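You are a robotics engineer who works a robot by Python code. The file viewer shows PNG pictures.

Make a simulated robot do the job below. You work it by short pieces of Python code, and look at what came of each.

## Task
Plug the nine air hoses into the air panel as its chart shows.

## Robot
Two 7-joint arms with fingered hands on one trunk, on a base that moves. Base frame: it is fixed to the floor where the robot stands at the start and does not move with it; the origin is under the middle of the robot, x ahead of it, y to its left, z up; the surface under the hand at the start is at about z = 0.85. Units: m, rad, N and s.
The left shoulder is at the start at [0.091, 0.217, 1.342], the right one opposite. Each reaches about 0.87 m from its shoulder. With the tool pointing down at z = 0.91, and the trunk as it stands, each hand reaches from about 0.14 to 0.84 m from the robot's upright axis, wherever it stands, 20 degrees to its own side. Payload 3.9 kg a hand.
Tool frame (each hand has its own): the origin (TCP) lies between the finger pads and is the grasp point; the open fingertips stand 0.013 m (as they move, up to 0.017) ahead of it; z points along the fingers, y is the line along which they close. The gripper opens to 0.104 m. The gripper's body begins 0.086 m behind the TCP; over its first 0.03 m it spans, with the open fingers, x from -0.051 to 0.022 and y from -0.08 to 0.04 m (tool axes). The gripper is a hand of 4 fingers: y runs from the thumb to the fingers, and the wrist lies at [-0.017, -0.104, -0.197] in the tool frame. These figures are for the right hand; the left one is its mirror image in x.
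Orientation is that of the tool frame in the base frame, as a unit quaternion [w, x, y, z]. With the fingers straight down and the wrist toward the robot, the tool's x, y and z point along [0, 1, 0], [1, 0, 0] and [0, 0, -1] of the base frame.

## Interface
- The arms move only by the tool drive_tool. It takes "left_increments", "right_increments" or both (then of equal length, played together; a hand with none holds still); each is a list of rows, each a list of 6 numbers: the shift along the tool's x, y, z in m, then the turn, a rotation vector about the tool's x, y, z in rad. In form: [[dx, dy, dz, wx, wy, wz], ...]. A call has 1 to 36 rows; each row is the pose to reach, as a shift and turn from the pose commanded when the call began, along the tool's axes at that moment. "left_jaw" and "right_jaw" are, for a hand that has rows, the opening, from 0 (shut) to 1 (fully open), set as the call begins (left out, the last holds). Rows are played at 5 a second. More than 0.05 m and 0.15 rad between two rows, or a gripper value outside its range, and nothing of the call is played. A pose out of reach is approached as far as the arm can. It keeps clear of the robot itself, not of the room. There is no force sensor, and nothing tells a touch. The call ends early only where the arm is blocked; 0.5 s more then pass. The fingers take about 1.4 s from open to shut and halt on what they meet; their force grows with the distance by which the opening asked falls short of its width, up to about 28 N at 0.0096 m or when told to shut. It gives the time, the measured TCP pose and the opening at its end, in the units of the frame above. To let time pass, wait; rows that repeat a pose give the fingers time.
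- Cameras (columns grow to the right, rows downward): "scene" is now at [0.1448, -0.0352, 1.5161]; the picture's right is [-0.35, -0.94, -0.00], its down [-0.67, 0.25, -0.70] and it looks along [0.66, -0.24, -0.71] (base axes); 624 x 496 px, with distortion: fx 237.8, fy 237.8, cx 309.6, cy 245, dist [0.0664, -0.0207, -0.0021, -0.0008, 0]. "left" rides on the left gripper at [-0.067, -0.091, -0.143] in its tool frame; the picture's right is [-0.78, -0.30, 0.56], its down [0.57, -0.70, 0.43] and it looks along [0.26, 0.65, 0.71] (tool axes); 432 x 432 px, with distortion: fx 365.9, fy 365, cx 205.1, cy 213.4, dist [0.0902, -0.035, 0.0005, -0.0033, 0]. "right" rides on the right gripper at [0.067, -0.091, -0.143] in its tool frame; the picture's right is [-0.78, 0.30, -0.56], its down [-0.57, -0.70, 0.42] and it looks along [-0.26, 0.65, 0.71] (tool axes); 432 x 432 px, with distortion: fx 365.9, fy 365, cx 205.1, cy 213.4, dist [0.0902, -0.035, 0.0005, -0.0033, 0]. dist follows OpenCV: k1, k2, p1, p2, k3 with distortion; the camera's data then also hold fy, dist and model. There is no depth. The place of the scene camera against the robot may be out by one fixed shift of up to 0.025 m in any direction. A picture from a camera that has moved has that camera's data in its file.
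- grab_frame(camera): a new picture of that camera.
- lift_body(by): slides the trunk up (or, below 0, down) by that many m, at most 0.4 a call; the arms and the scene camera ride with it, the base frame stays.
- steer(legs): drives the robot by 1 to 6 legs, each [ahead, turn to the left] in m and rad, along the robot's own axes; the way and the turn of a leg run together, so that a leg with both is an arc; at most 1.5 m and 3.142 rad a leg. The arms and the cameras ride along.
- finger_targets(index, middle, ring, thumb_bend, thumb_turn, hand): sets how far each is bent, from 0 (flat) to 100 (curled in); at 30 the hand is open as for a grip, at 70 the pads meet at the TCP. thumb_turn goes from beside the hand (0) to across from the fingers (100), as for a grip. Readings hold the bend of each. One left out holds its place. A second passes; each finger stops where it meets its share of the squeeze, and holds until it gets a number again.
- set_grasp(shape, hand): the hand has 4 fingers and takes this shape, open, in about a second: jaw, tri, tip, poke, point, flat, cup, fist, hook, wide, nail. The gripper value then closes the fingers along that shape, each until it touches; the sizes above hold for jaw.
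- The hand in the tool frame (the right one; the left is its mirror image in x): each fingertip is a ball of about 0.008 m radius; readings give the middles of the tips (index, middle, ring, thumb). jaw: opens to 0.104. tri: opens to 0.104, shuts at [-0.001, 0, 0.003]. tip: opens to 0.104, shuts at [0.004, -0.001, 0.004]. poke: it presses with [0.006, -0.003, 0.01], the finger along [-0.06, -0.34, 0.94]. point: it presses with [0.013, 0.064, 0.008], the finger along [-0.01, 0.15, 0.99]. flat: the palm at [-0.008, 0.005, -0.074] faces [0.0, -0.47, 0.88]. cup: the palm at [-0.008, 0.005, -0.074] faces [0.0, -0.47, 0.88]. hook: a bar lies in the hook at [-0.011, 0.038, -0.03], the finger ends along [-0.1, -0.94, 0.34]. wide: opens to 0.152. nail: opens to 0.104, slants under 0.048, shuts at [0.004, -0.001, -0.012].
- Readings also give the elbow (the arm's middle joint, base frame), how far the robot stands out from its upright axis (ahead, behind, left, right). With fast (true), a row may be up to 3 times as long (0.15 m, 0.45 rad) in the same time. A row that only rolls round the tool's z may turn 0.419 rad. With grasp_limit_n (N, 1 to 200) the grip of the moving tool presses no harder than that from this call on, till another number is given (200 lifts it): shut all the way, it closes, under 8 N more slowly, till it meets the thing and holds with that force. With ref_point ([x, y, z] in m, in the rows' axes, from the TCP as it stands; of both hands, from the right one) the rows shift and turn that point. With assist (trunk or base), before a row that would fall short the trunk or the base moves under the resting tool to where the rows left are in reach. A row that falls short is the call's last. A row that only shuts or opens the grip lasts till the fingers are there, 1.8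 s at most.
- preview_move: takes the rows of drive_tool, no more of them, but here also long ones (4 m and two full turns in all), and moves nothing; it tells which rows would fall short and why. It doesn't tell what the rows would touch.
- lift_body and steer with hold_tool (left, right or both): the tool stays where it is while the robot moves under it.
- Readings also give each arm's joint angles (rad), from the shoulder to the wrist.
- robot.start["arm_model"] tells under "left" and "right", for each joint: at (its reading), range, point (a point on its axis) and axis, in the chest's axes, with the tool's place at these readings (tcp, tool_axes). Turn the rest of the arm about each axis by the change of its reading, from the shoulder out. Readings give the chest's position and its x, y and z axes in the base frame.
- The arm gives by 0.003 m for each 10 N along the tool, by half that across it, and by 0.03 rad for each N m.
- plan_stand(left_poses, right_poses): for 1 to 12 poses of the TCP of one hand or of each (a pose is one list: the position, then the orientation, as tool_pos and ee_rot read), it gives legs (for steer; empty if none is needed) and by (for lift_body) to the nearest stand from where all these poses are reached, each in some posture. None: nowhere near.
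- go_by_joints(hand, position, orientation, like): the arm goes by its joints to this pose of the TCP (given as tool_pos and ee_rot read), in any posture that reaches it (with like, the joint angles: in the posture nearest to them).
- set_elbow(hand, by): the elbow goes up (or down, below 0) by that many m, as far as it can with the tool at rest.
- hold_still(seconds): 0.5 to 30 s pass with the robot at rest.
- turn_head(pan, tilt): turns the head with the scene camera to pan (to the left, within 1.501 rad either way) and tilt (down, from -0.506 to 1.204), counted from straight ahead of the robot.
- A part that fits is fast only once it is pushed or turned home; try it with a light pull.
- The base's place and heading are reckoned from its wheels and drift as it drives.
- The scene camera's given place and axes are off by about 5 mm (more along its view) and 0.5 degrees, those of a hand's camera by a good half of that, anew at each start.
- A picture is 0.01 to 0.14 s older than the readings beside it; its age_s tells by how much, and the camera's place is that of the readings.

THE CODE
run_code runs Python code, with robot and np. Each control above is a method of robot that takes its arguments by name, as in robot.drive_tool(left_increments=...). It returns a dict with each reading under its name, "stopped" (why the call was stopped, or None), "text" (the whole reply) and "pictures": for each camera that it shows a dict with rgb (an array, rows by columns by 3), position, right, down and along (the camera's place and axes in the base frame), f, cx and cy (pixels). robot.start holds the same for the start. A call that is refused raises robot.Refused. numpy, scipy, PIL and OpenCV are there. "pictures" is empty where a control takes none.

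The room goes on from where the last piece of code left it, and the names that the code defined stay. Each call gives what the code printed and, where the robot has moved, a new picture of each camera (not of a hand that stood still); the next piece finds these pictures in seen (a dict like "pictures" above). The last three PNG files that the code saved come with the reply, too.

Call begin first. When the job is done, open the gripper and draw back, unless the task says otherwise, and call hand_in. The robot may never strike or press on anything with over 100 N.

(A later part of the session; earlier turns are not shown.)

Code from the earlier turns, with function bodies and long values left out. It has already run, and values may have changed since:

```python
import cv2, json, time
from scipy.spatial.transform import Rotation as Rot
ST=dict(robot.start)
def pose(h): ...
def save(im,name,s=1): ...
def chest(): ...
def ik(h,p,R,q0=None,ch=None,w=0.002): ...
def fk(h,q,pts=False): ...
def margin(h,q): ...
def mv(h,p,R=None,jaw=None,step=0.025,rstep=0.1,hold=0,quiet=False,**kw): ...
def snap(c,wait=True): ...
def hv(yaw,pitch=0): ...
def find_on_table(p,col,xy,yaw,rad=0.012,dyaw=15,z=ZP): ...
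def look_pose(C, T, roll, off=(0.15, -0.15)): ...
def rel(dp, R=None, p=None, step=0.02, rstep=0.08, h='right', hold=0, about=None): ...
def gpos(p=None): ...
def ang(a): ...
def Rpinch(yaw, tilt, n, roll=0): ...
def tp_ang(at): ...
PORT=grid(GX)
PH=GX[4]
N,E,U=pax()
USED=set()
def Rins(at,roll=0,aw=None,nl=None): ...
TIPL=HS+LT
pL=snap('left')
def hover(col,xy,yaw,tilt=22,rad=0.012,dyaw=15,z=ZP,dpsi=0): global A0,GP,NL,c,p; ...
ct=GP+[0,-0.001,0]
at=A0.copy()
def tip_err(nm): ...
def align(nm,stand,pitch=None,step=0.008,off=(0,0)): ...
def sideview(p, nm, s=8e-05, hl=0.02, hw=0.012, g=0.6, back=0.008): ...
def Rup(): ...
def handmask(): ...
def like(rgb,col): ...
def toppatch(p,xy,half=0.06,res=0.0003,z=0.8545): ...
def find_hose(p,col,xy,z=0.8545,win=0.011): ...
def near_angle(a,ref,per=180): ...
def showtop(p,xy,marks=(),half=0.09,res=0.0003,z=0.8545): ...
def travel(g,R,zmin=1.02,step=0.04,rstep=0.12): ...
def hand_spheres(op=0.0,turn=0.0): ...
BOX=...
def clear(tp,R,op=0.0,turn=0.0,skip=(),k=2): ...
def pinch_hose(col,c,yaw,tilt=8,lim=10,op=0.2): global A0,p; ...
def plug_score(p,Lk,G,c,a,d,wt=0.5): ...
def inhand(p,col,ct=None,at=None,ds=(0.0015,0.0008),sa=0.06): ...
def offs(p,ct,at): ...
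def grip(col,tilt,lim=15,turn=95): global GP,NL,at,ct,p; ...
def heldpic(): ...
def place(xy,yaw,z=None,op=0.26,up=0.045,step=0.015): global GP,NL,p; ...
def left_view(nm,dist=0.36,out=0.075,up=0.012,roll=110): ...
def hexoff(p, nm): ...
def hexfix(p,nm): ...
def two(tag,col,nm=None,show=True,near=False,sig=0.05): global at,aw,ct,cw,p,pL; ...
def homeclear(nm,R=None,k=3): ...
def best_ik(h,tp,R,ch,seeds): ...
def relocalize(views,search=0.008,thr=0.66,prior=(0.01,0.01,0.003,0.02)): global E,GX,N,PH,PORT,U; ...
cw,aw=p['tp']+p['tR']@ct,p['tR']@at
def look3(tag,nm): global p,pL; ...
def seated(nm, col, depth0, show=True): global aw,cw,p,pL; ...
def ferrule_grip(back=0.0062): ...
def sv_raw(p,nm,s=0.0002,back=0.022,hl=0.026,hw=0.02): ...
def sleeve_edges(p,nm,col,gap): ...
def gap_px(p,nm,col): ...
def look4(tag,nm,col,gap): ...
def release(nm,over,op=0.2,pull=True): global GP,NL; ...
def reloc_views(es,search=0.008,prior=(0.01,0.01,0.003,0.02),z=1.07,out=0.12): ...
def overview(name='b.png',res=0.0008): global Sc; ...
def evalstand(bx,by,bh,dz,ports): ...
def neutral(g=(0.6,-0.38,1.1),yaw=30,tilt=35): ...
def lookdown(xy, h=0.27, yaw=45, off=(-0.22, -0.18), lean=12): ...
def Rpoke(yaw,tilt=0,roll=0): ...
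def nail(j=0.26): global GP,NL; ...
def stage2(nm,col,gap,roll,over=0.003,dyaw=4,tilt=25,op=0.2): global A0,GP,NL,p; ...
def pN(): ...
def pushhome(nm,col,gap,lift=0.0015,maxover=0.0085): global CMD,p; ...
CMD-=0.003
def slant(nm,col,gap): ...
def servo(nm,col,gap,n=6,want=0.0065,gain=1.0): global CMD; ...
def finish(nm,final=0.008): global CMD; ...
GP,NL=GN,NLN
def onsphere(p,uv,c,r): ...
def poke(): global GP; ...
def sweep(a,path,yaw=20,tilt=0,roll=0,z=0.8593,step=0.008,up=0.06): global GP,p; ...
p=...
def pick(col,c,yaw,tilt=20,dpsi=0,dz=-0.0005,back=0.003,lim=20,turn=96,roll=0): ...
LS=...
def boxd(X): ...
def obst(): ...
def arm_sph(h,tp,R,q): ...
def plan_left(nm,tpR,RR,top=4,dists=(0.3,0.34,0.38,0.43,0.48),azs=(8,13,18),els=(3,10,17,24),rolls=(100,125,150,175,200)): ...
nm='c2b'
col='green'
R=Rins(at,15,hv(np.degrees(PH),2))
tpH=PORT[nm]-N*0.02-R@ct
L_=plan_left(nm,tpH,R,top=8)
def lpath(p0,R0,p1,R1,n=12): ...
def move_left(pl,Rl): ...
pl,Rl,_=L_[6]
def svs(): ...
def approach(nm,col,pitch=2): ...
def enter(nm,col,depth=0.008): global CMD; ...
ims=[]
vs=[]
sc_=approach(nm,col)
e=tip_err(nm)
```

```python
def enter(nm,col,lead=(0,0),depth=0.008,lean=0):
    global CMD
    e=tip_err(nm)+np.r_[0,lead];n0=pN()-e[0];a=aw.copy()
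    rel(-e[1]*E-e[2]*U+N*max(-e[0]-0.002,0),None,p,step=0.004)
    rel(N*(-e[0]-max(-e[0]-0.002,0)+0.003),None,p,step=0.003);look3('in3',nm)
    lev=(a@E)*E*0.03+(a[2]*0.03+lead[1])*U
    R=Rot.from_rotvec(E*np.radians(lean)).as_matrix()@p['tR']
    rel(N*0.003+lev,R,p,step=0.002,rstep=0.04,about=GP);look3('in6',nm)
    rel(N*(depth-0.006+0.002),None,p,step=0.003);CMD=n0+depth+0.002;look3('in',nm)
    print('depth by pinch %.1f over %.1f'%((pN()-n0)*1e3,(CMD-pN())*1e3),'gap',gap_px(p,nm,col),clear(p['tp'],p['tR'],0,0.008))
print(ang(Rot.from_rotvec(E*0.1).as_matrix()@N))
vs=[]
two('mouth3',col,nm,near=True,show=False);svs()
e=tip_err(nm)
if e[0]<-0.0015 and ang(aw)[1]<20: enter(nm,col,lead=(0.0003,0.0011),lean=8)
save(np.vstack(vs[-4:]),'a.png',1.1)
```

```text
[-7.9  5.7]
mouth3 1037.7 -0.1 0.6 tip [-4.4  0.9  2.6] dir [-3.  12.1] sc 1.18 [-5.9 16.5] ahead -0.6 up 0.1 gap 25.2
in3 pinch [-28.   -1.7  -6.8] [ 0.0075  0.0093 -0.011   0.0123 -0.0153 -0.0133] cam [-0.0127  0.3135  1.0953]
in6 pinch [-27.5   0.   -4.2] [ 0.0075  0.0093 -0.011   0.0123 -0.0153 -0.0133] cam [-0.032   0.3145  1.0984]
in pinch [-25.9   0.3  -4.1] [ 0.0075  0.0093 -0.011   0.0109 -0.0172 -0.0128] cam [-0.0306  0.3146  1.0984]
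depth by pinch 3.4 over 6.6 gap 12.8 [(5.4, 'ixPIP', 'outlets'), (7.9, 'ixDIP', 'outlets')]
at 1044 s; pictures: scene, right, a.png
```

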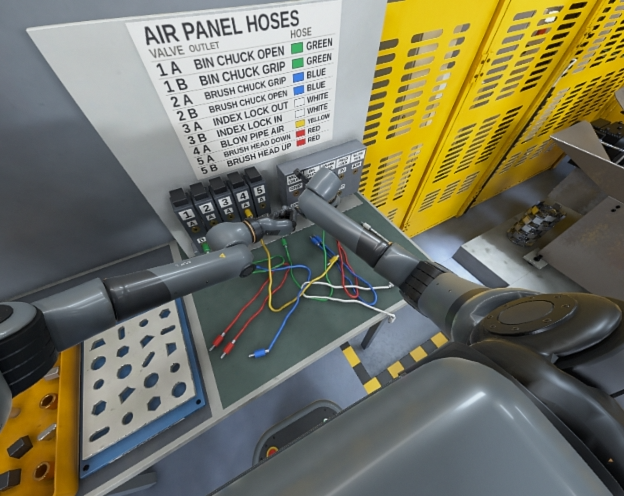

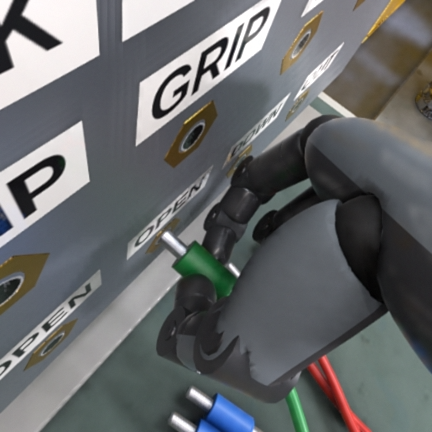

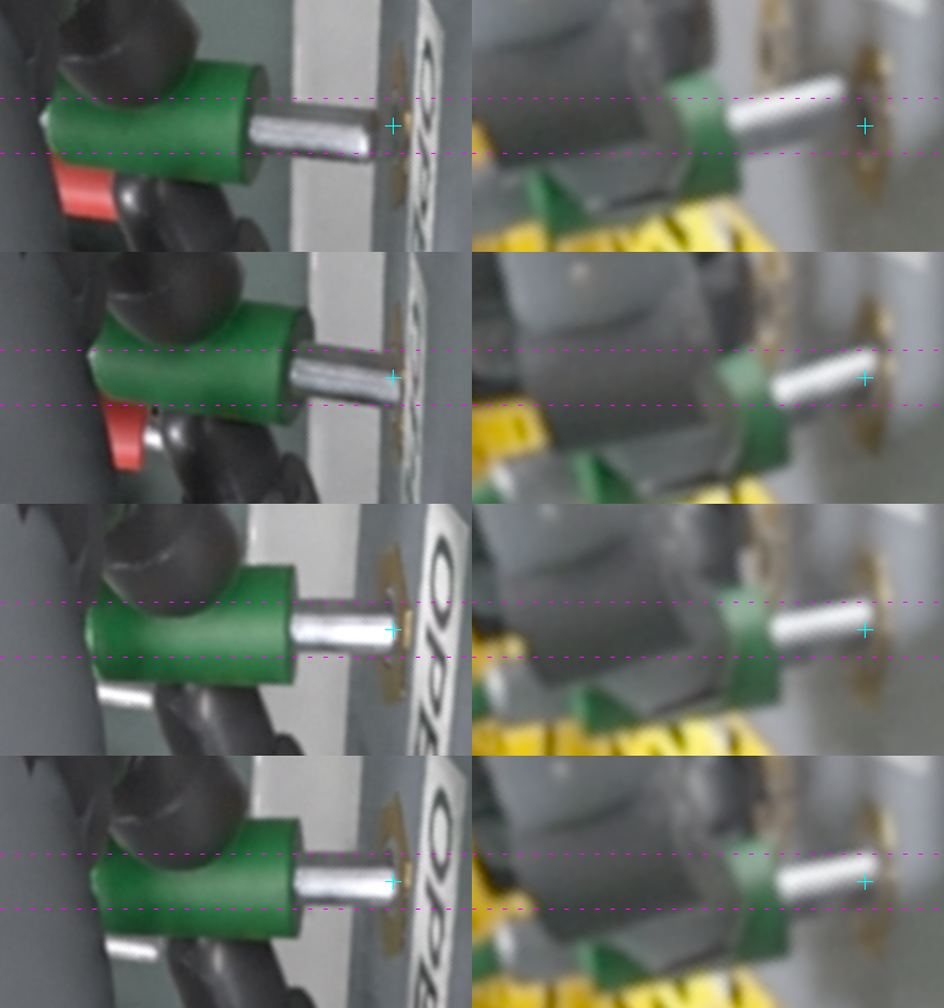

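```python
vs=[]
rel(U*0.004-N*0.002,None,p,step=0.002);CMD-=0.002;look3('lev',nm);print('over %.1f'%((CMD-pN())*1e3),gap_px(p,nm,col))
rel(U*0.001+N*0.002,None,p,step=0.002);CMD+=0.002;look3('push',nm);print('over %.1f'%((CMD-pN())*1e3),gap_px(p,nm,col))
save(np.vstack(vs[-4:]),'a.png',1.1)
```

```text
lev pinch [-24.3  -0.1   0.2] [ 0.0075  0.0093 -0.011   0.0134 -0.0158 -0.0128] cam [-0.0289  0.3144  1.1027]
over 3.0 9.6
push pinch [-21.7   0.    0.7] [ 0.0075  0.0093 -0.011   0.0134 -0.0158 -0.0128] cam [-0.026   0.3146  1.1033]
over 2.4 6.6
at 1047 s; pictures: scene, right, a.png
```

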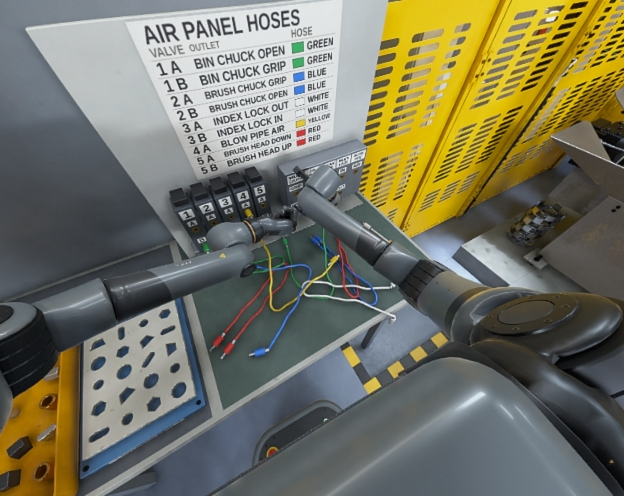

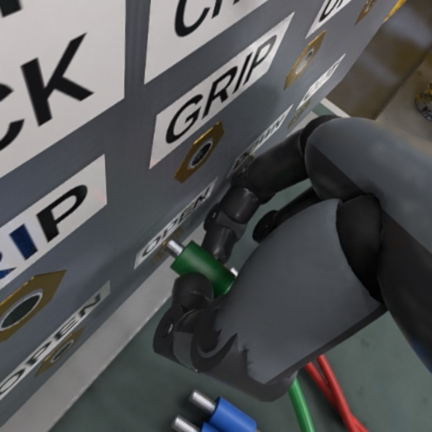

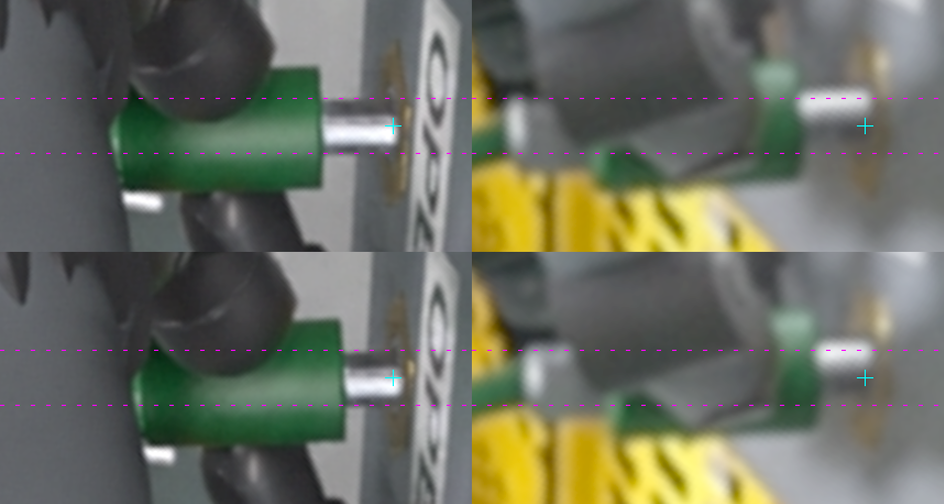

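```python
GF=np.array([0.004,0.0,-0.013])
def home(nm,col,gap,roll,over=0.002,dyaw=4,tilt=25,n=7,fin=True):
    global GP,CMD
    g,sc_=stage2(nm,col,gap,roll,over=over,dyaw=dyaw,tilt=tilt)
    if sc_<0.8 or abs(g-gap)>0.003: print('check');return False
    GP=GF.copy();ferrule_grip()
    look3('grip',nm);CMD=pN()
    servo(nm,col,g,n)
    g=gap_px(p,nm,col)
    if g is not None and g<1.3 and fin: finish(nm);return True
    return False
vs=[];ims=[]
ok=home(nm,col,0.0066,15)
print(ok);save(np.vstack(vs[:1]+vs[-4:]),'a.png',1.0)
```

```text
clear home [(18.6, 'cam', 'outlets'), (20.8, 'thIP', 'outlets'), (24.8, 'thumb', 'outlets')]
seated gap 6.1 dir [-3.   0.6] sc 1.21 0 1
grip pinch [-38.8  -1.4  -1.5] [ 0.0075  0.0084 -0.0102 -0.0002 -0.0094 -0.0141] cam [-0.014   0.3416  1.1105]
  gap 6.8 over 0.0 lean [0.7 5.2] (0.134, 5.2, 0.2) [(0.159, -2.0, 1.6), (0.158, -1.4, 2.0)]
s pinch [-38.2   0.7   0.4] [ 0.0075  0.0084 -0.0102 -0.0002 -0.0094 -0.0141] cam [-0.0122  0.3438  1.1123]
  gap 6.8 over 3.4 lean [-1.6  3.2] (0.132, 2.9, 1.0) [(0.161, 0.6, -0.4), (0.156, 1.4, -0.2)]
s pinch [-36.9  -1.3   2.6] [ 0.0075  0.0084 -0.0102 -0.0002 -0.0094 -0.0141] cam [-0.011   0.342   1.1145]
  gap 5.4 over 4.2 lean [-1.5  0.9] (0.135, 0.6, 2.0) [(0.159, 0.6, 0.8), (0.153, 2.0, 1.0)]
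s pinch [-36.5  -1.9   1.5] [ 0.0075  0.0084 -0.0102 -0.0007 -0.0092 -0.0152] cam [-0.0105  0.3412  1.1134]
  gap 5.4 over 7.1 lean [-0.1  0.6] (0.124, 0.6, 2.0) [(0.159, -0.9, 1.4), (0.155, 0.9, 1.8)]
s pinch [-35.8  -1.3   2.1] [ 0.0075  0.0084 -0.0102 -0.0007 -0.0092 -0.0152] cam [-0.0096  0.3419  1.1139]
  gap 4.8 over 6.8 lean [-0.1  0.6] (0.124, 0.6, 2.2) [(0.16, -0.9, 0.8), (0.152, 0.9, 1.0)]
s pinch [-35.8  -1.4   2.1] [ 0.0075  0.0084 -0.0102 -0.0007 -0.0092 -0.0152] cam [-0.0096  0.3418  1.1139]
  gap 4.8 over 7.5 lean [-0.1  0.6] (0.125, 0.6, 2.2) [(0.16, -0.9, 0.8), (0.154, 0.9, 1.2)]
s pinch [-35.7  -1.4   2.1] [ 0.0075  0.0084 -0.0102 -0.0007 -0.0092 -0.0152] cam [-0.0095  0.3418  1.1139]
  gap 4.6 over 7.5 lean [-0.1  0.6] (0.124, 0.6, 2.2) [(0.159, -0.9, 0.8), (0.153, 0.9, 1.2)]
s pinch [-35.7  -1.4   2.1] [ 0.0075  0.0084 -0.0102 -0.0007 -0.0092 -0.0152] cam [-0.0095  0.3418  1.1139]
False
at 1064 s; pictures: scene, right, a.png
```

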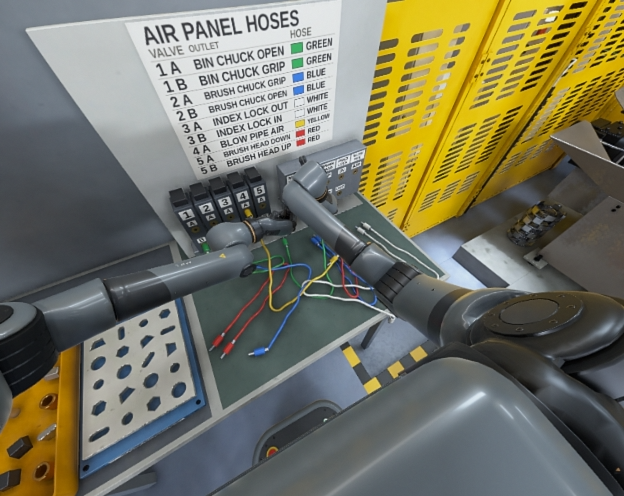

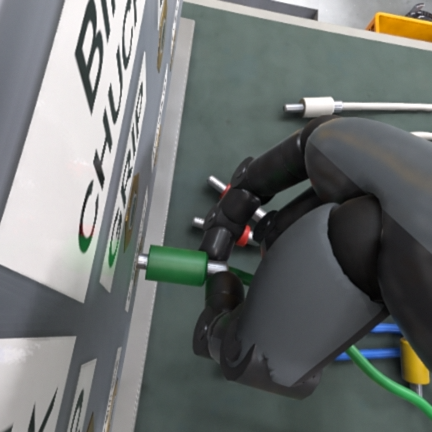

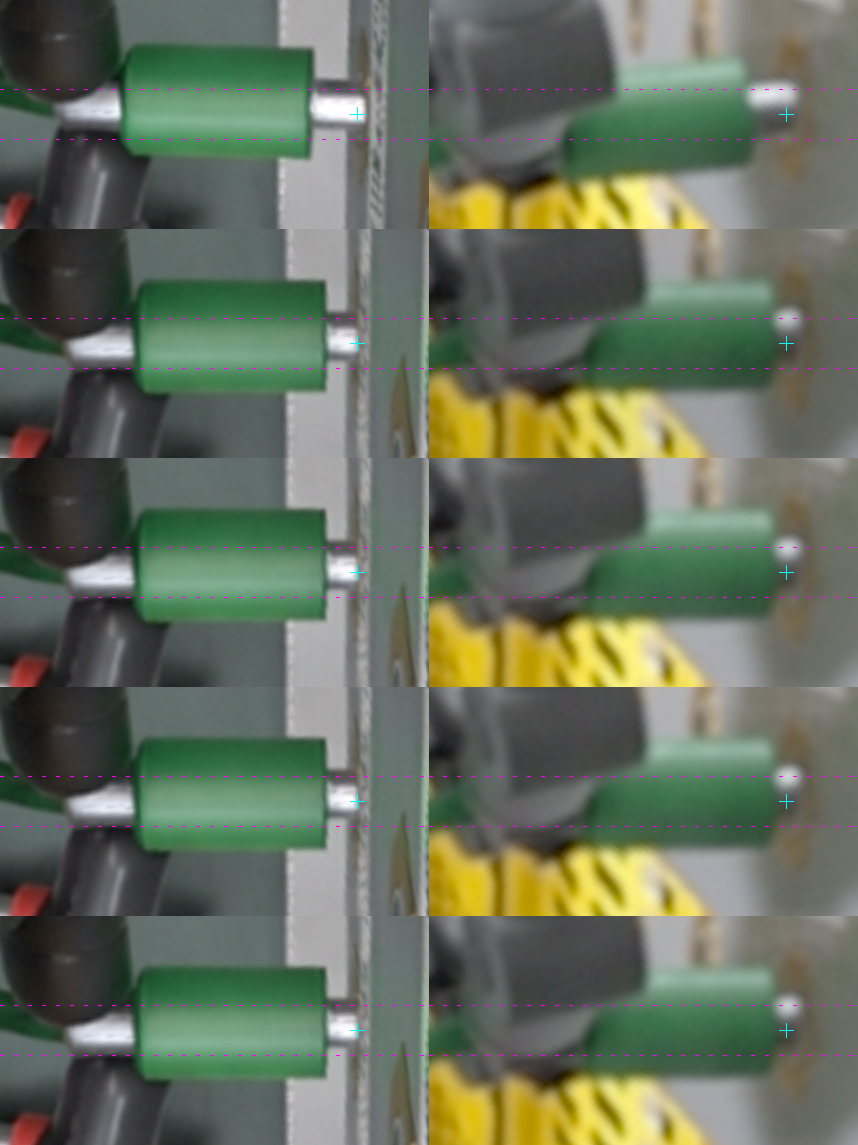

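```python
vs=[]
def wiggle(nm,col,amp=0.002,dirs=None):
    g0=gap_px(p,nm,col);n0=pN()
    for d in (dirs or [-U,U,-E,E]):
        rel(d*amp,None,p,step=0.002);look3('w',nm);g=gap_px(p,nm,col);print('   ',d.round(1),'gap',g,'over %.1f'%((CMD-pN())*1e3),slant(nm,col,max(g,0)/1e3)[0].round(1))
        if pN()-n0>0.0009: return True
        rel(-d*amp,None,p,step=0.002)
    return False
print(wiggle(nm,col))
save(np.vstack(vs[-3:]),'a.png',1.0)
```

```text
w pinch [-35.6  -0.9   1.3] [ 0.0075  0.0084 -0.0102 -0.0007 -0.0092 -0.0152] cam [-0.0099  0.3424  1.1132]
    [-0. -0. -1.] gap 4.6 over 7.3 [-0.2  1.2]
w pinch [-34.   -0.2   3.1] [ 0.0075  0.0084 -0.0102 -0.0007 -0.0092 -0.0152] cam [-0.0077  0.3429  1.1149]
    [0. 0. 1.] gap 2.6 over 5.8 [-1.  -1.5]
True
at 1067 s; pictures: scene, a.png
```

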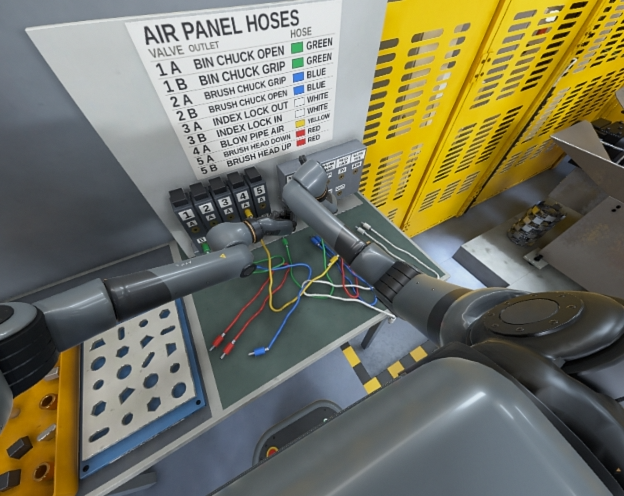

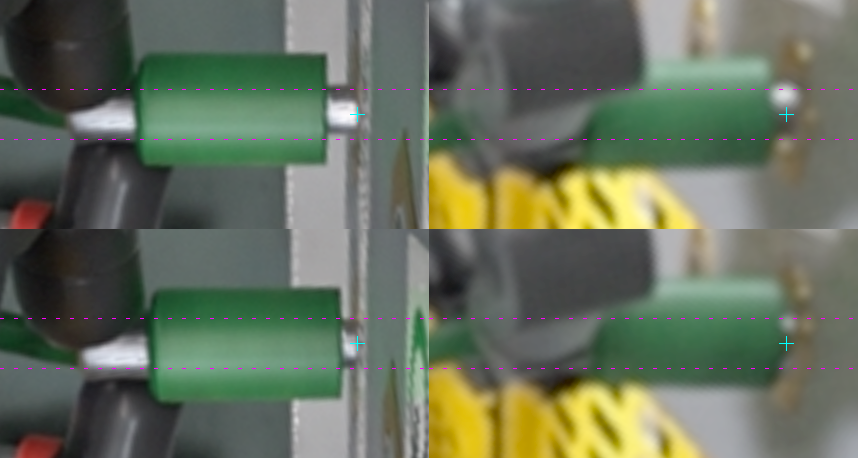

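```python
def servo(nm,col,gap,n=8,want=0.0068,gain=1.0):
    global CMD
    last=None;W=[U,-E,-2*U,2*E,U*2,-2*E];wi=0
    for i in range(n+1):
        g=gap_px(p,nm,col);g=gap if g is None else max(g,0)/1e3
        a,eL,eR=slant(nm,col,g);over=CMD-pN()
        print('  gap %.1f over %.1f lean'%(g*1e3,over*1e3),a.round(1),'pinch %.1f'%(pN()*1e3),eL[0],eR[0][0],eR[1][0])
        if (g<0.0009 and over>0.005) or i==n: break
        a=a+[0,0.5];lat=np.clip(np.radians(a)*0.04*gain,-0.003,0.003)*(np.abs(a)>0.7)
        if g<0.001: lat*=0
        d=E*lat[0]+U*lat[1]
        if last is not None and pN()-last<0.0005 and over>0.0055 and np.abs(a).max()<2 and g>=0.001: d=W[wi%6]*0.002;wi+=1;print('   wiggle')
        last=pN()
        st=np.clip((want if np.abs(a).max()<3 else 0.0045)-over+(0.001 if g>0.002 else 0),-0.002,0.004)
        rel(N*st+d,None,p,step=0.0025);CMD+=st
        quiet3(nm)
    return CMD-pN()
def quiet3(nm):
    global p,pL
    p=snap('right');pL=snap('left',False);svs()
vs=[]
servo(nm,col,0.0026,6)
g=gap_px(p,nm,col)
if g<1.0: finish(nm)
save(np.vstack(vs[-3:]),'a.png',1.0)
```

```text
gap 2.6 over 5.8 lean [-1.  -1.5] pinch -34.0 0.119 0.159 0.154
  gap 1.0 over 6.4 lean [ 0.1 -1.1] pinch -32.6 0.122 0.157 0.155
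  gap 0.8 over 6.6 lean [ 0.2 -1. ] pinch -32.5 0.121 0.159 0.155
final pinch [-31.   -1.    2.1] [ 0.0075  0.0084 -0.0102 -0.001  -0.0078 -0.0153] cam [-0.0047  0.3423  1.114 ]
pull pinch [-33.   -2.2   3.8] [ 0.0081  0.0089 -0.0086  0.0002 -0.0087 -0.0152] cam [-0.0078  0.3411  1.1158]
free pinch [-76.3  -1.1  68.8] [ 0.008   0.0203 -0.0123  0.0009 -0.0221 -0.0133] cam [-0.0535  0.3431  1.1804]
at 1077 s; pictures: scene, right, a.png
```

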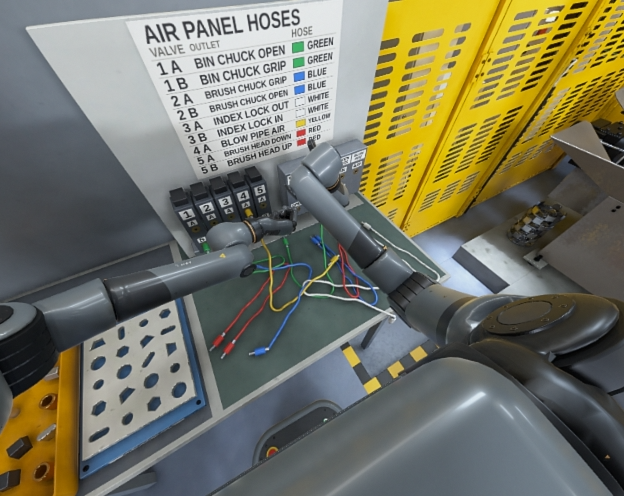

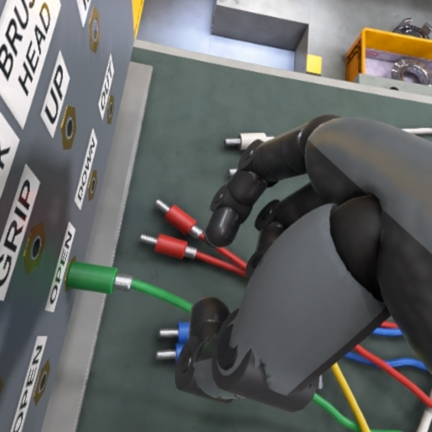

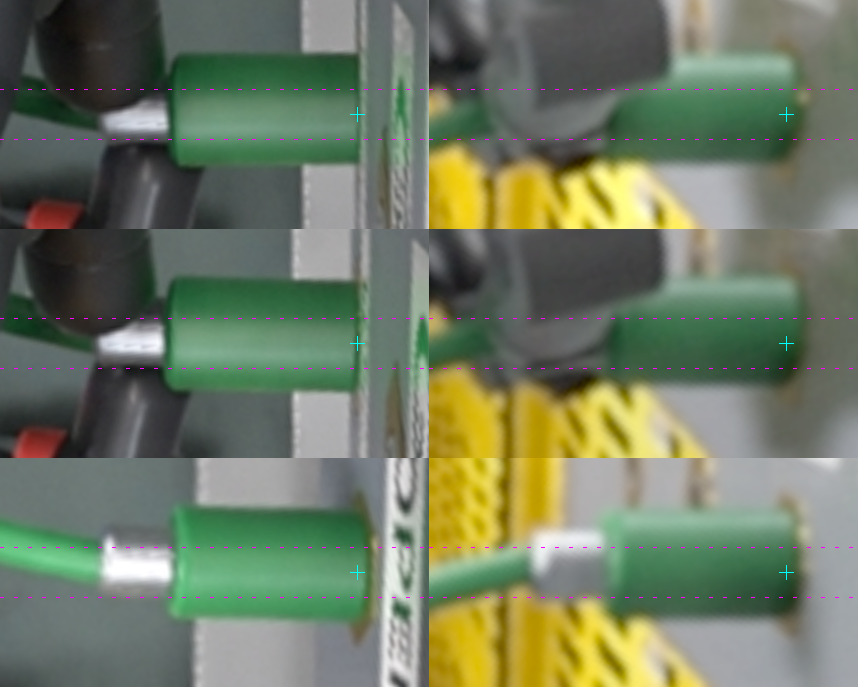

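```python
def finish(nm,final=0.008):
    global CMD
    for k in range(3):
        n0=pN();st=max(final-(CMD-pN()),0.0005);rel(N*st,None,p,step=0.002);CMD+=st;look3('final',nm)
        if pN()-n0<0.0006: break
    release(nm,CMD-pN());look3('free',nm)
LPARK=look_pose(np.array([0.56,0.30,1.08]),np.array([0.7,-0.1,1.0]),130,(0.27,-0.1))
def park():
    move_left(*LPARK);print(ST['left_joint angles'])
rel(-N*0.06+U*0.04);park();overview()
```

```text
left direct [0.036 0.032 0.103]
[0.332, 1.899, -1.11, 2.464, 0.955, 0.552, -1.51]
at 1086 s; pictures: scene, right, left, b.png
```

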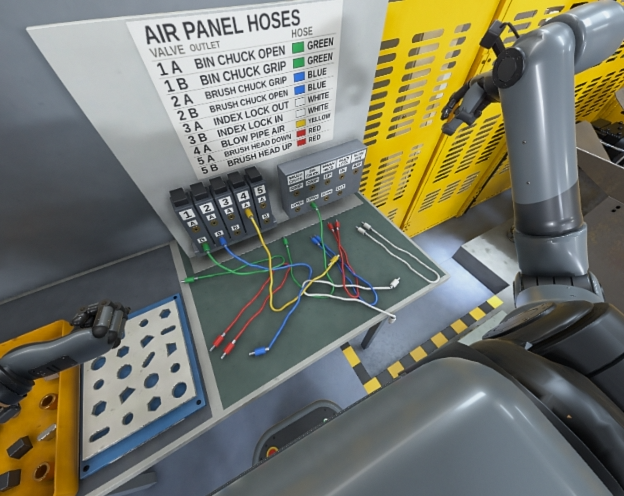

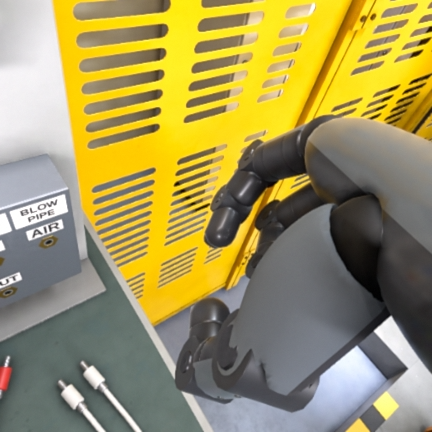

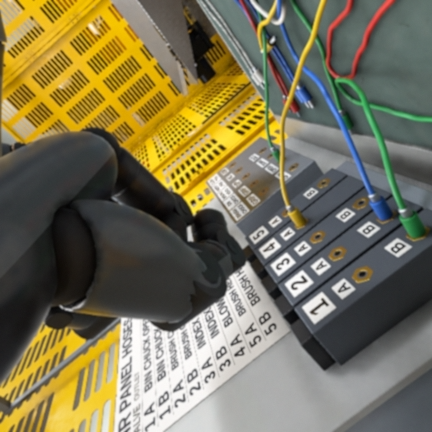

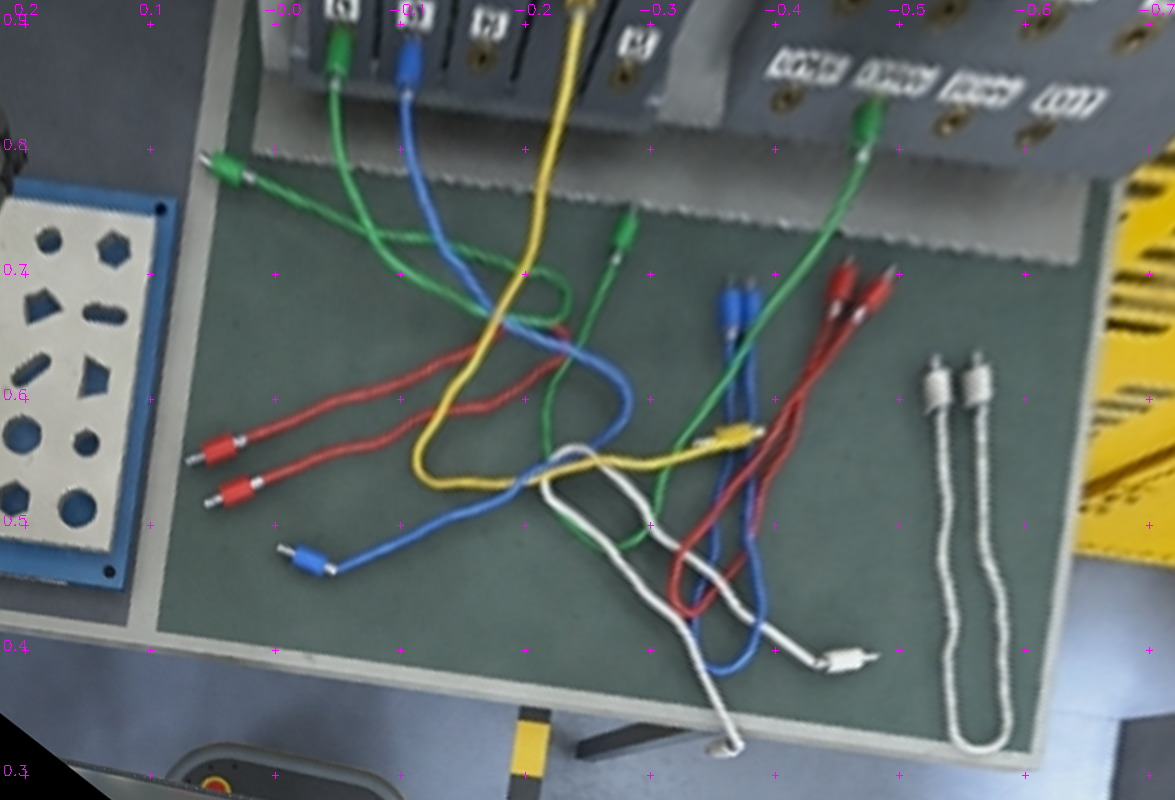

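```python
neutral((0.58,-0.34,1.08),20,20)
p=lookdown((0.68,-0.28),h=0.27,yaw=-5,off=(-0.1,-0.2))
c,yaw,sc_=find_on_table(p,'green',(0.735,-0.28),-18);print(c,yaw,sc_)
save(showtop(p,(0.67,-0.28),half=0.11,res=0.0003,marks=[c]),'b.png')
for back in(0.004,0.019):
  for y_ in(-5,5,15,25):
    for t_ in(21,25):
        R,_=Rpinch(y_,t_,NL);print(back,y_,t_,clear(c-back*hv(yaw)-R@GP,R,0.003))
```

```text
ik [ 0.05  0.12 -0.15  2.21 -0.36 -1.69  1.18] 0.0
[0.056, 0.586, -0.309, 2.274, -0.045, -1.737, 1.592] [0.1734, -0.3496, 1.0816]
[ 0.7321 -0.2767  0.859 ] -20.22542378114705 0.8557112812995911
0.004 -5 21 [(-16.0, 'cam', '4A'), (-3.1, 'cam', 'valves')]
0.004 -5 25 [(-15.4, 'cam', '4A'), (8.8, 'cam', 'valves')]
0.004 5 21 [(-16.0, 'cam', '4A'), (12.0, 'cam', 'valves')]
0.004 5 25 [(-12.3, 'cam', '4A'), (23.7, 'cam', 'valves')]
0.004 15 21 [(-9.4, 'cam', '4A'), (27.6, 'cam', 'valves')]
0.004 15 25 [(1.9, 'cam', '4A'), (38.7, 'cam', 'valves')]
0.004 25 21 [(6.2, 'cam', '4A'), (34.5, 'ixMCP', 'outlets')]
0.004 25 25 [(16.7, 'cam', '4A'), (38.2, 'ixMCP', 'outlets')]
0.019 -5 21 [(-16.0, 'cam', '4A'), (11.5, 'cam', 'valves')]
0.019 -5 25 [(-12.8, 'cam', '4A'), (23.5, 'cam', 'valves')]
0.019 5 21 [(-10.3, 'cam', '4A'), (26.7, 'cam', 'valves')]
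0.019 5 25 [(1.4, 'cam', '4A'), (38.3, 'cam', 'valves')]
0.019 15 21 [(5.3, 'cam', '4A'), (42.3, 'cam', 'valves')]
0.019 15 25 [(16.4, 'cam', '4A'), (53.3, 'cam', 'valves')]
0.019 25 21 [(20.9, 'cam', '4A'), (49.3, 'ixMCP', 'outlets')]
0.019 25 25 [(31.0, 'cam', '4A'), (52.9, 'ixPIP', 'outlets')]
at 1093 s; pictures: scene, right, b.png
```

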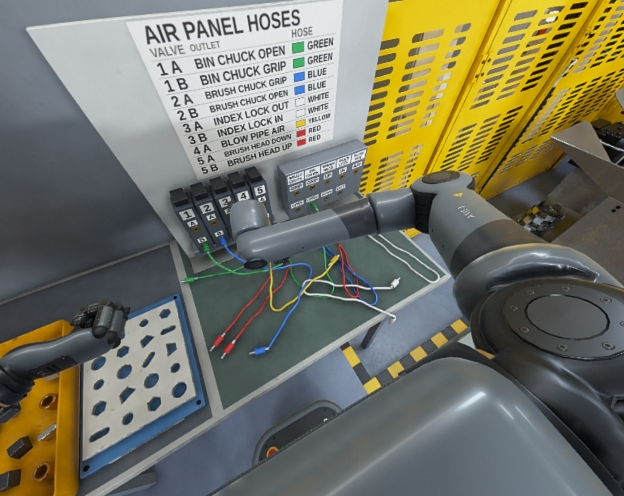

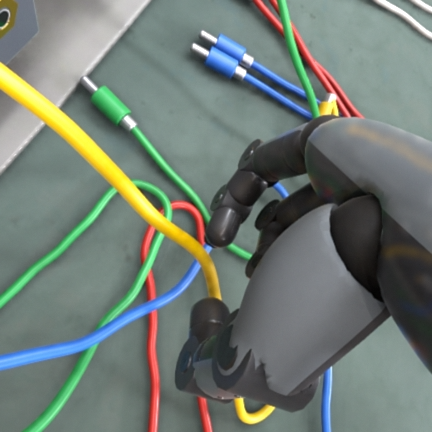

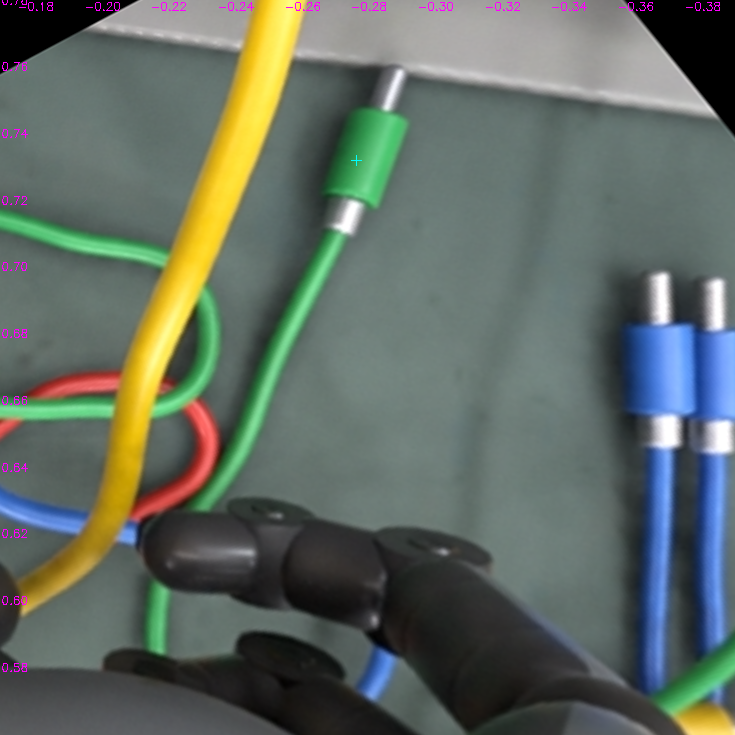

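```python
rel([-0.04,-0.06,0]);neutral((0.6,-0.30,1.03),25,20)
poke()
im=sweep((0.690,-0.243),[(0.650,-0.298)],yaw=25,tilt=15,roll=15,up=0.012)
rel([-0.01,0.0,0.06]);save(im,'a.png');nail()
c,yaw,sc_=hover('green',(0.70,-0.305),0,21,rad=0.021,dyaw=45)
save(showtop(p,(0.68,-0.30),half=0.08,res=0.0003,marks=[c]),'b.png')
```

```text
ik [-0.01  0.2  -0.3   2.13 -0.33 -1.56  1.32] 0.0
[-0.009, 0.18, -0.293, 2.126, -0.349, -1.553, 1.3] [0.1765, -0.2357, 1.0332]
down [ 0.6898 -0.2425  0.8603] [ 0.0062 -0.0108 -0.0021] [ 0.0066 -0.01   -0.0001]
end [ 0.6497 -0.2948  0.8644] [0.008  0.013  0.0063]
hover [ 0.7268 -0.3238  0.859 ] 35.6 0.47 [0.316, 0.213, -0.504, 1.429, -0.323, -1.66, 2.265]
at 1114 s; pictures: scene, right, a.png, b.png
```

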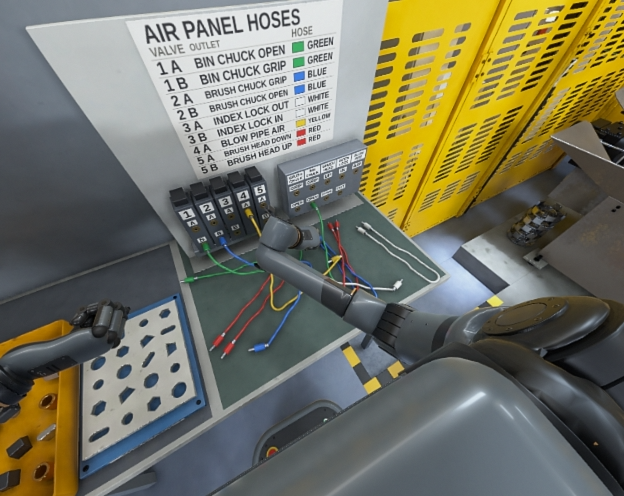

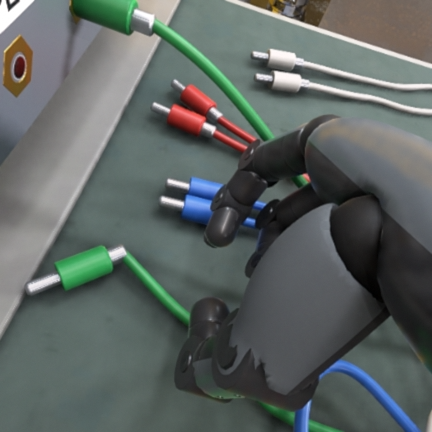

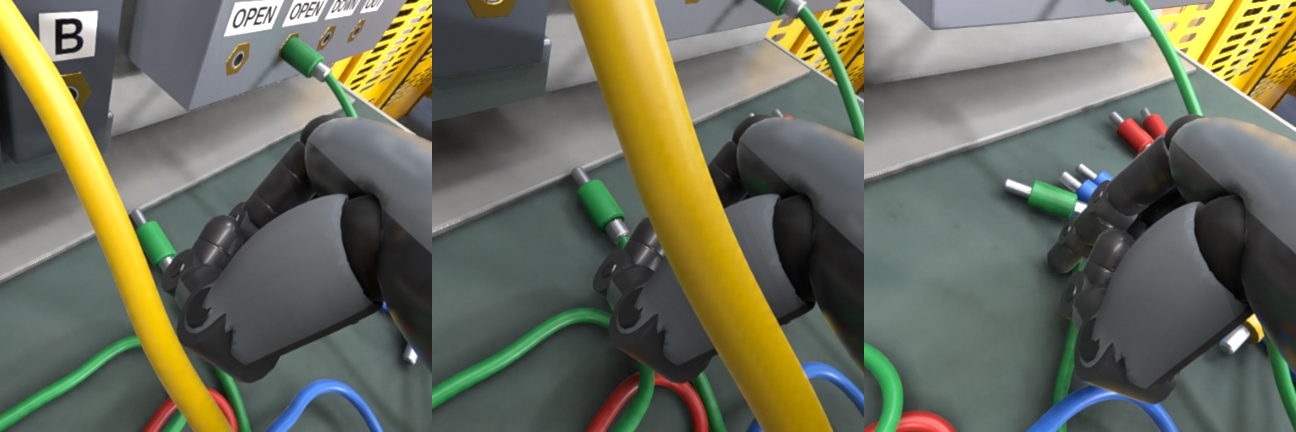

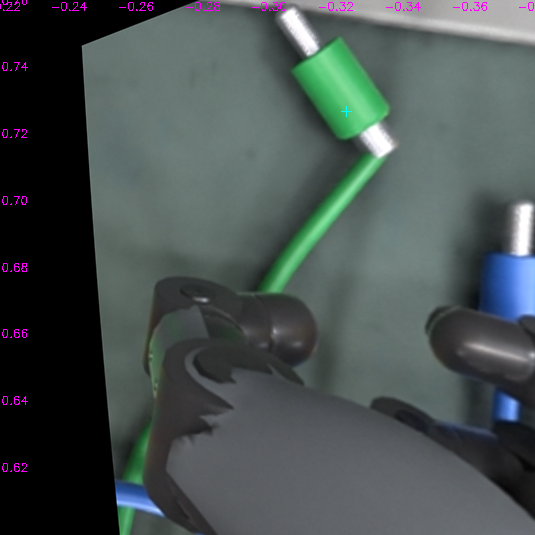

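```python
c,yaw,sc_=find_on_table(p,'green',(0.733,-0.322),35,0.006,10);print(c,yaw,sc_)
for y_ in(15,25,35):
    R,_=Rpinch(y_,21,NL);print(y_,clear(c-0.004*hv(yaw)-R@GP,R,0.003,k=3))
c,yaw,sc_=hover('green',c[:2],yaw,21,dpsi=-10)
if sc_>0.6: pick('green',c,yaw,21,dpsi=-10,back=0.004,lim=26)
```

```text
[ 0.7326 -0.3195  0.859 ] 34.82228003392818 0.9716722369194031
15 [(20.2, 'cam', 'valves'), (23.3, 'cam', '4A'), (33.9, 'ixMCP', 'outlets')]
25 [(27.0, 'ixMCP', 'outlets'), (29.0, 'cam', '4A'), (35.0, 'ixMCP', 'c2b')]
35 [(19.9, 'ixMCP', 'outlets'), (32.8, 'ixPIP', 'outlets'), (33.0, 'ixMCP', 'c2b')]
hover [ 0.7317 -0.3199  0.859 ] 34.6 0.98 [0.319, 0.374, -0.49, 1.452, -0.154, -1.335, 1.904]
clear [(25.2, 'ixMCP', 'outlets'), (25.9, 'cam', '4A')] 0.63
down 0.84 [-0.0051  0.0006  0.0004] [0.391, 0.316, -0.553, 1.225, -0.18, -1.211, 1.991]
held 0.81 [15.2 -2.4 -9.8] [14.3  5.3] ahead 5.0 up -1.0 gap 25.6 0.0116
[ 0.0075  0.0086 -0.012   0.014  -0.0162 -0.0121]
at 1126 s; pictures: scene, right, a.png
```

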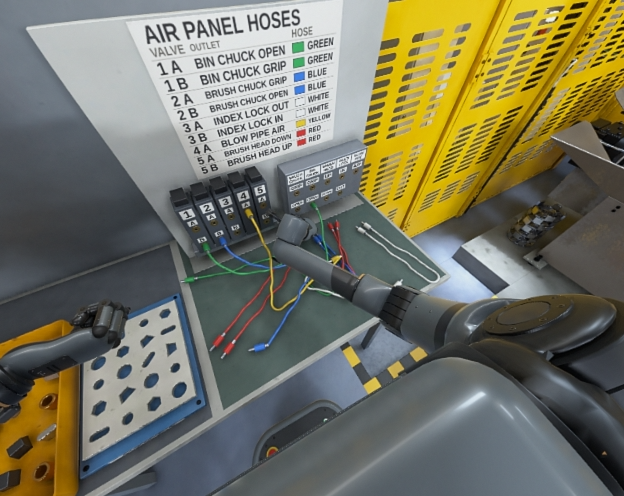

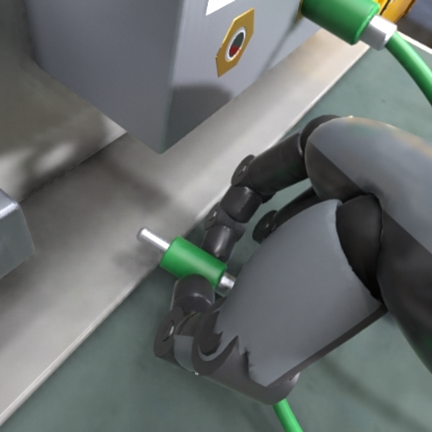

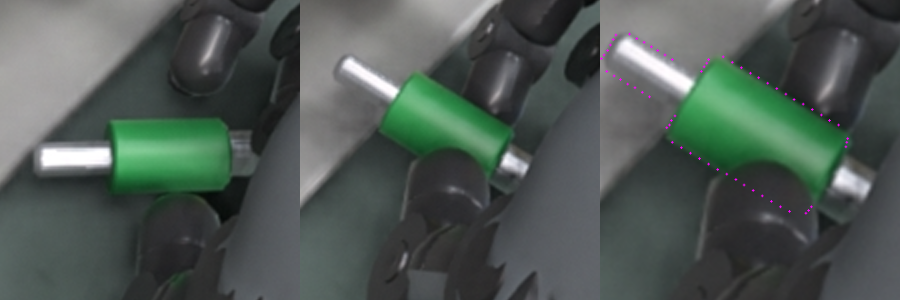

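```python
def heldchk(col,tag=''):
    global p,ct,at
    p=snap('right');ct,at,sc_=inhand(p,col,ct,at,sa=0.15);print('held',tag,ST['t'],round(sc_,2),tp_ang(at),offs(p,ct,at),gpos(p).round(3));return cv2.resize(heldpic(),(300,300))
def carry(X,R=None,step=0.02,rstep=0.1):
    p0,R0=pose('right');return rel(np.array(X)-(p0+R0@ct),R,about=ct,step=step,rstep=rstep)
hs=[]
carry([0.70,-0.315,0.90],step=0.012)
carry([0.67,-0.31,1.02],Rins(at,5,hv(15,30)));hs.append(heldchk('green'))
carry([0.675,-0.32,1.17],Rins(at,5,hv(15,45)));hs.append(heldchk('green'))
save(np.hstack(hs),'a.png');print(ST['right_joint angles'])
```

```text
held  1129.5 0.82 [17.3  3.7] ahead 6.7 up -1.0 gap 25.7 [ 0.663 -0.307  1.017]
held  1132.3 0.83 [18.8  4.3] ahead 6.7 up -1.4 gap 25.7 [ 0.67  -0.32   1.164]
[0.028, 0.531, -0.265, 2.197, -0.197, -1.07, 2.014]
at 1133 s; pictures: scene, right, a.png
```

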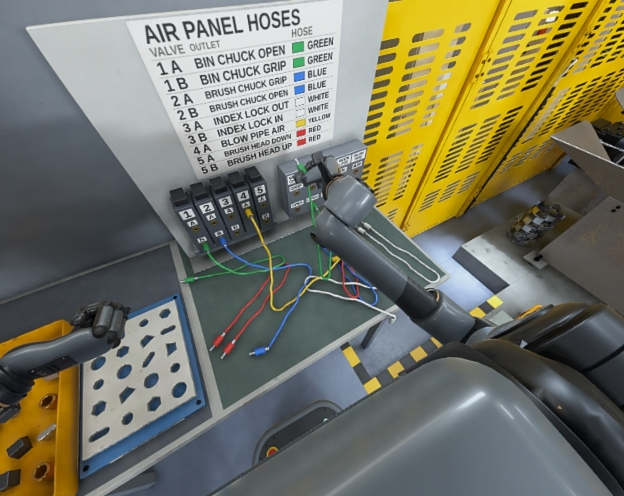

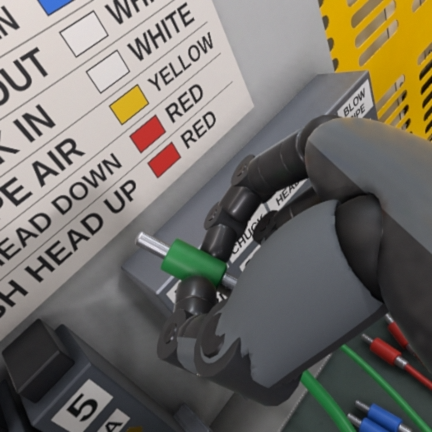

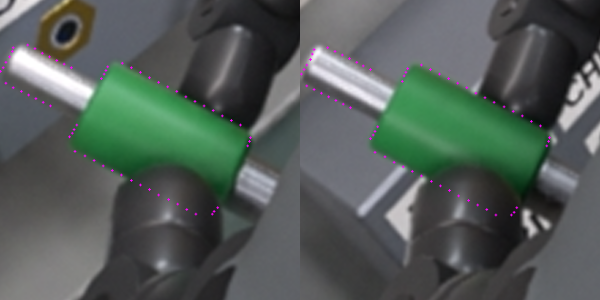

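```python
Sc=snap('scene',False);a1=Sc['rgb'][190:330,250:400].copy()
carry([0.685,-0.32,1.235]);Sc=snap('scene');a2=Sc['rgb'][190:330,250:400]
save(np.hstack([a1,a2]),'a.png',4)
```

```text
at 1135 s; pictures: scene, right, a.png
```

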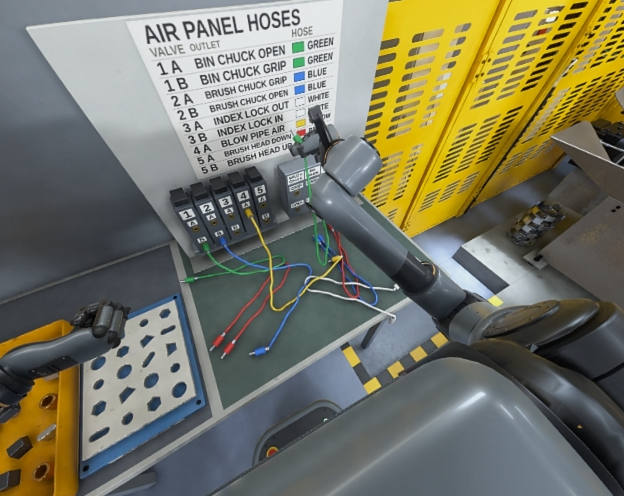

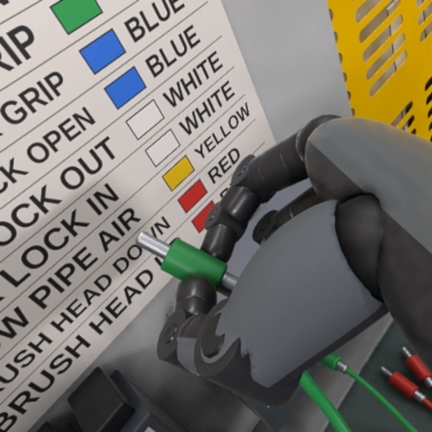

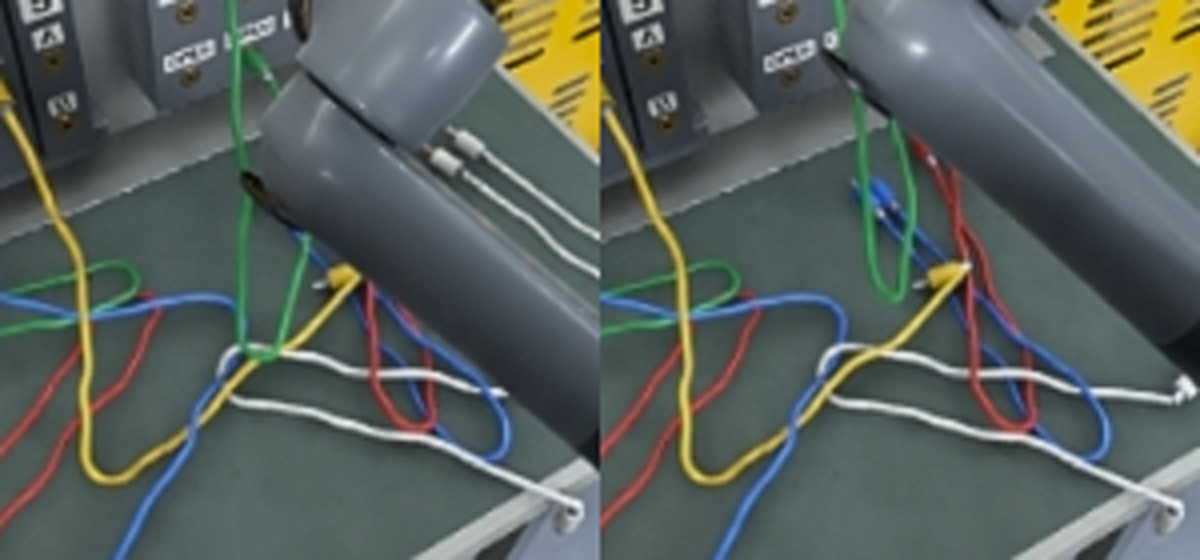

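```python
nm='1A';col='green';ims=[];vs=[]
R=Rins(at,10,hv(np.degrees(PH),2));tpH=PORT[nm]-N*0.02-R@ct
print(clear(tpH,R,0,0.008,k=3),ik('right',tpH,R),ik('right',tpH-N*0.05,R))
L_=plan_left(nm,tpH,R,top=3,dists=(0.3,0.34),azs=(13,),els=(3,10),rolls=(125,150))
carry([0.68,-0.2,1.16],Rins(at,5,hv(10,35)),step=0.025)
carry([0.70,-0.06,1.07],Rins(at,10,hv(5,18)),step=0.025)
save(heldchk('green'),'a.png');print(ST['right_joint angles'])
```

```text
[(17.6, 'ixDIP', 'valves'), (17.8, 'index', 'valves'), (19.7, 'thumb', 'valves')] (array([ 0.9525, -0.0463, -0.8976,  1.0714,  0.145 , -1.8314,  2.526 ]), np.float64(1.7893220991947784e-05)) (array([ 0.7141, -0.1369, -0.7703,  1.2615, -0.1842, -1.936 ,  2.4067]), np.float64(2.272027002474983e-05))
(0.3, 13, 3, 125) [0.11  0.18  0.047] 1.03 [ 0.55  1.07 -0.91  1.36 -0.13  0.98 -0.42]
(0.3, 13, 3, 150) [0.118 0.174 0.04 ] 1.03 [ 0.43  1.09 -0.85  1.48 -0.15  0.94 -0.9 ]
(0.3, 13, 10, 125) [0.1   0.188 0.029] 1.09 [ 0.6   1.12 -0.9   1.42 -0.26  0.91 -0.27]
held  1139.4 0.85 [15.7  1.6] ahead 6.6 up -1.1 gap 25.7 [ 0.693 -0.059  1.069]
[0.469, 0.096, -0.864, 1.763, -0.377, -1.791, 2.279]
at 1139 s; pictures: scene, right, a.png
```

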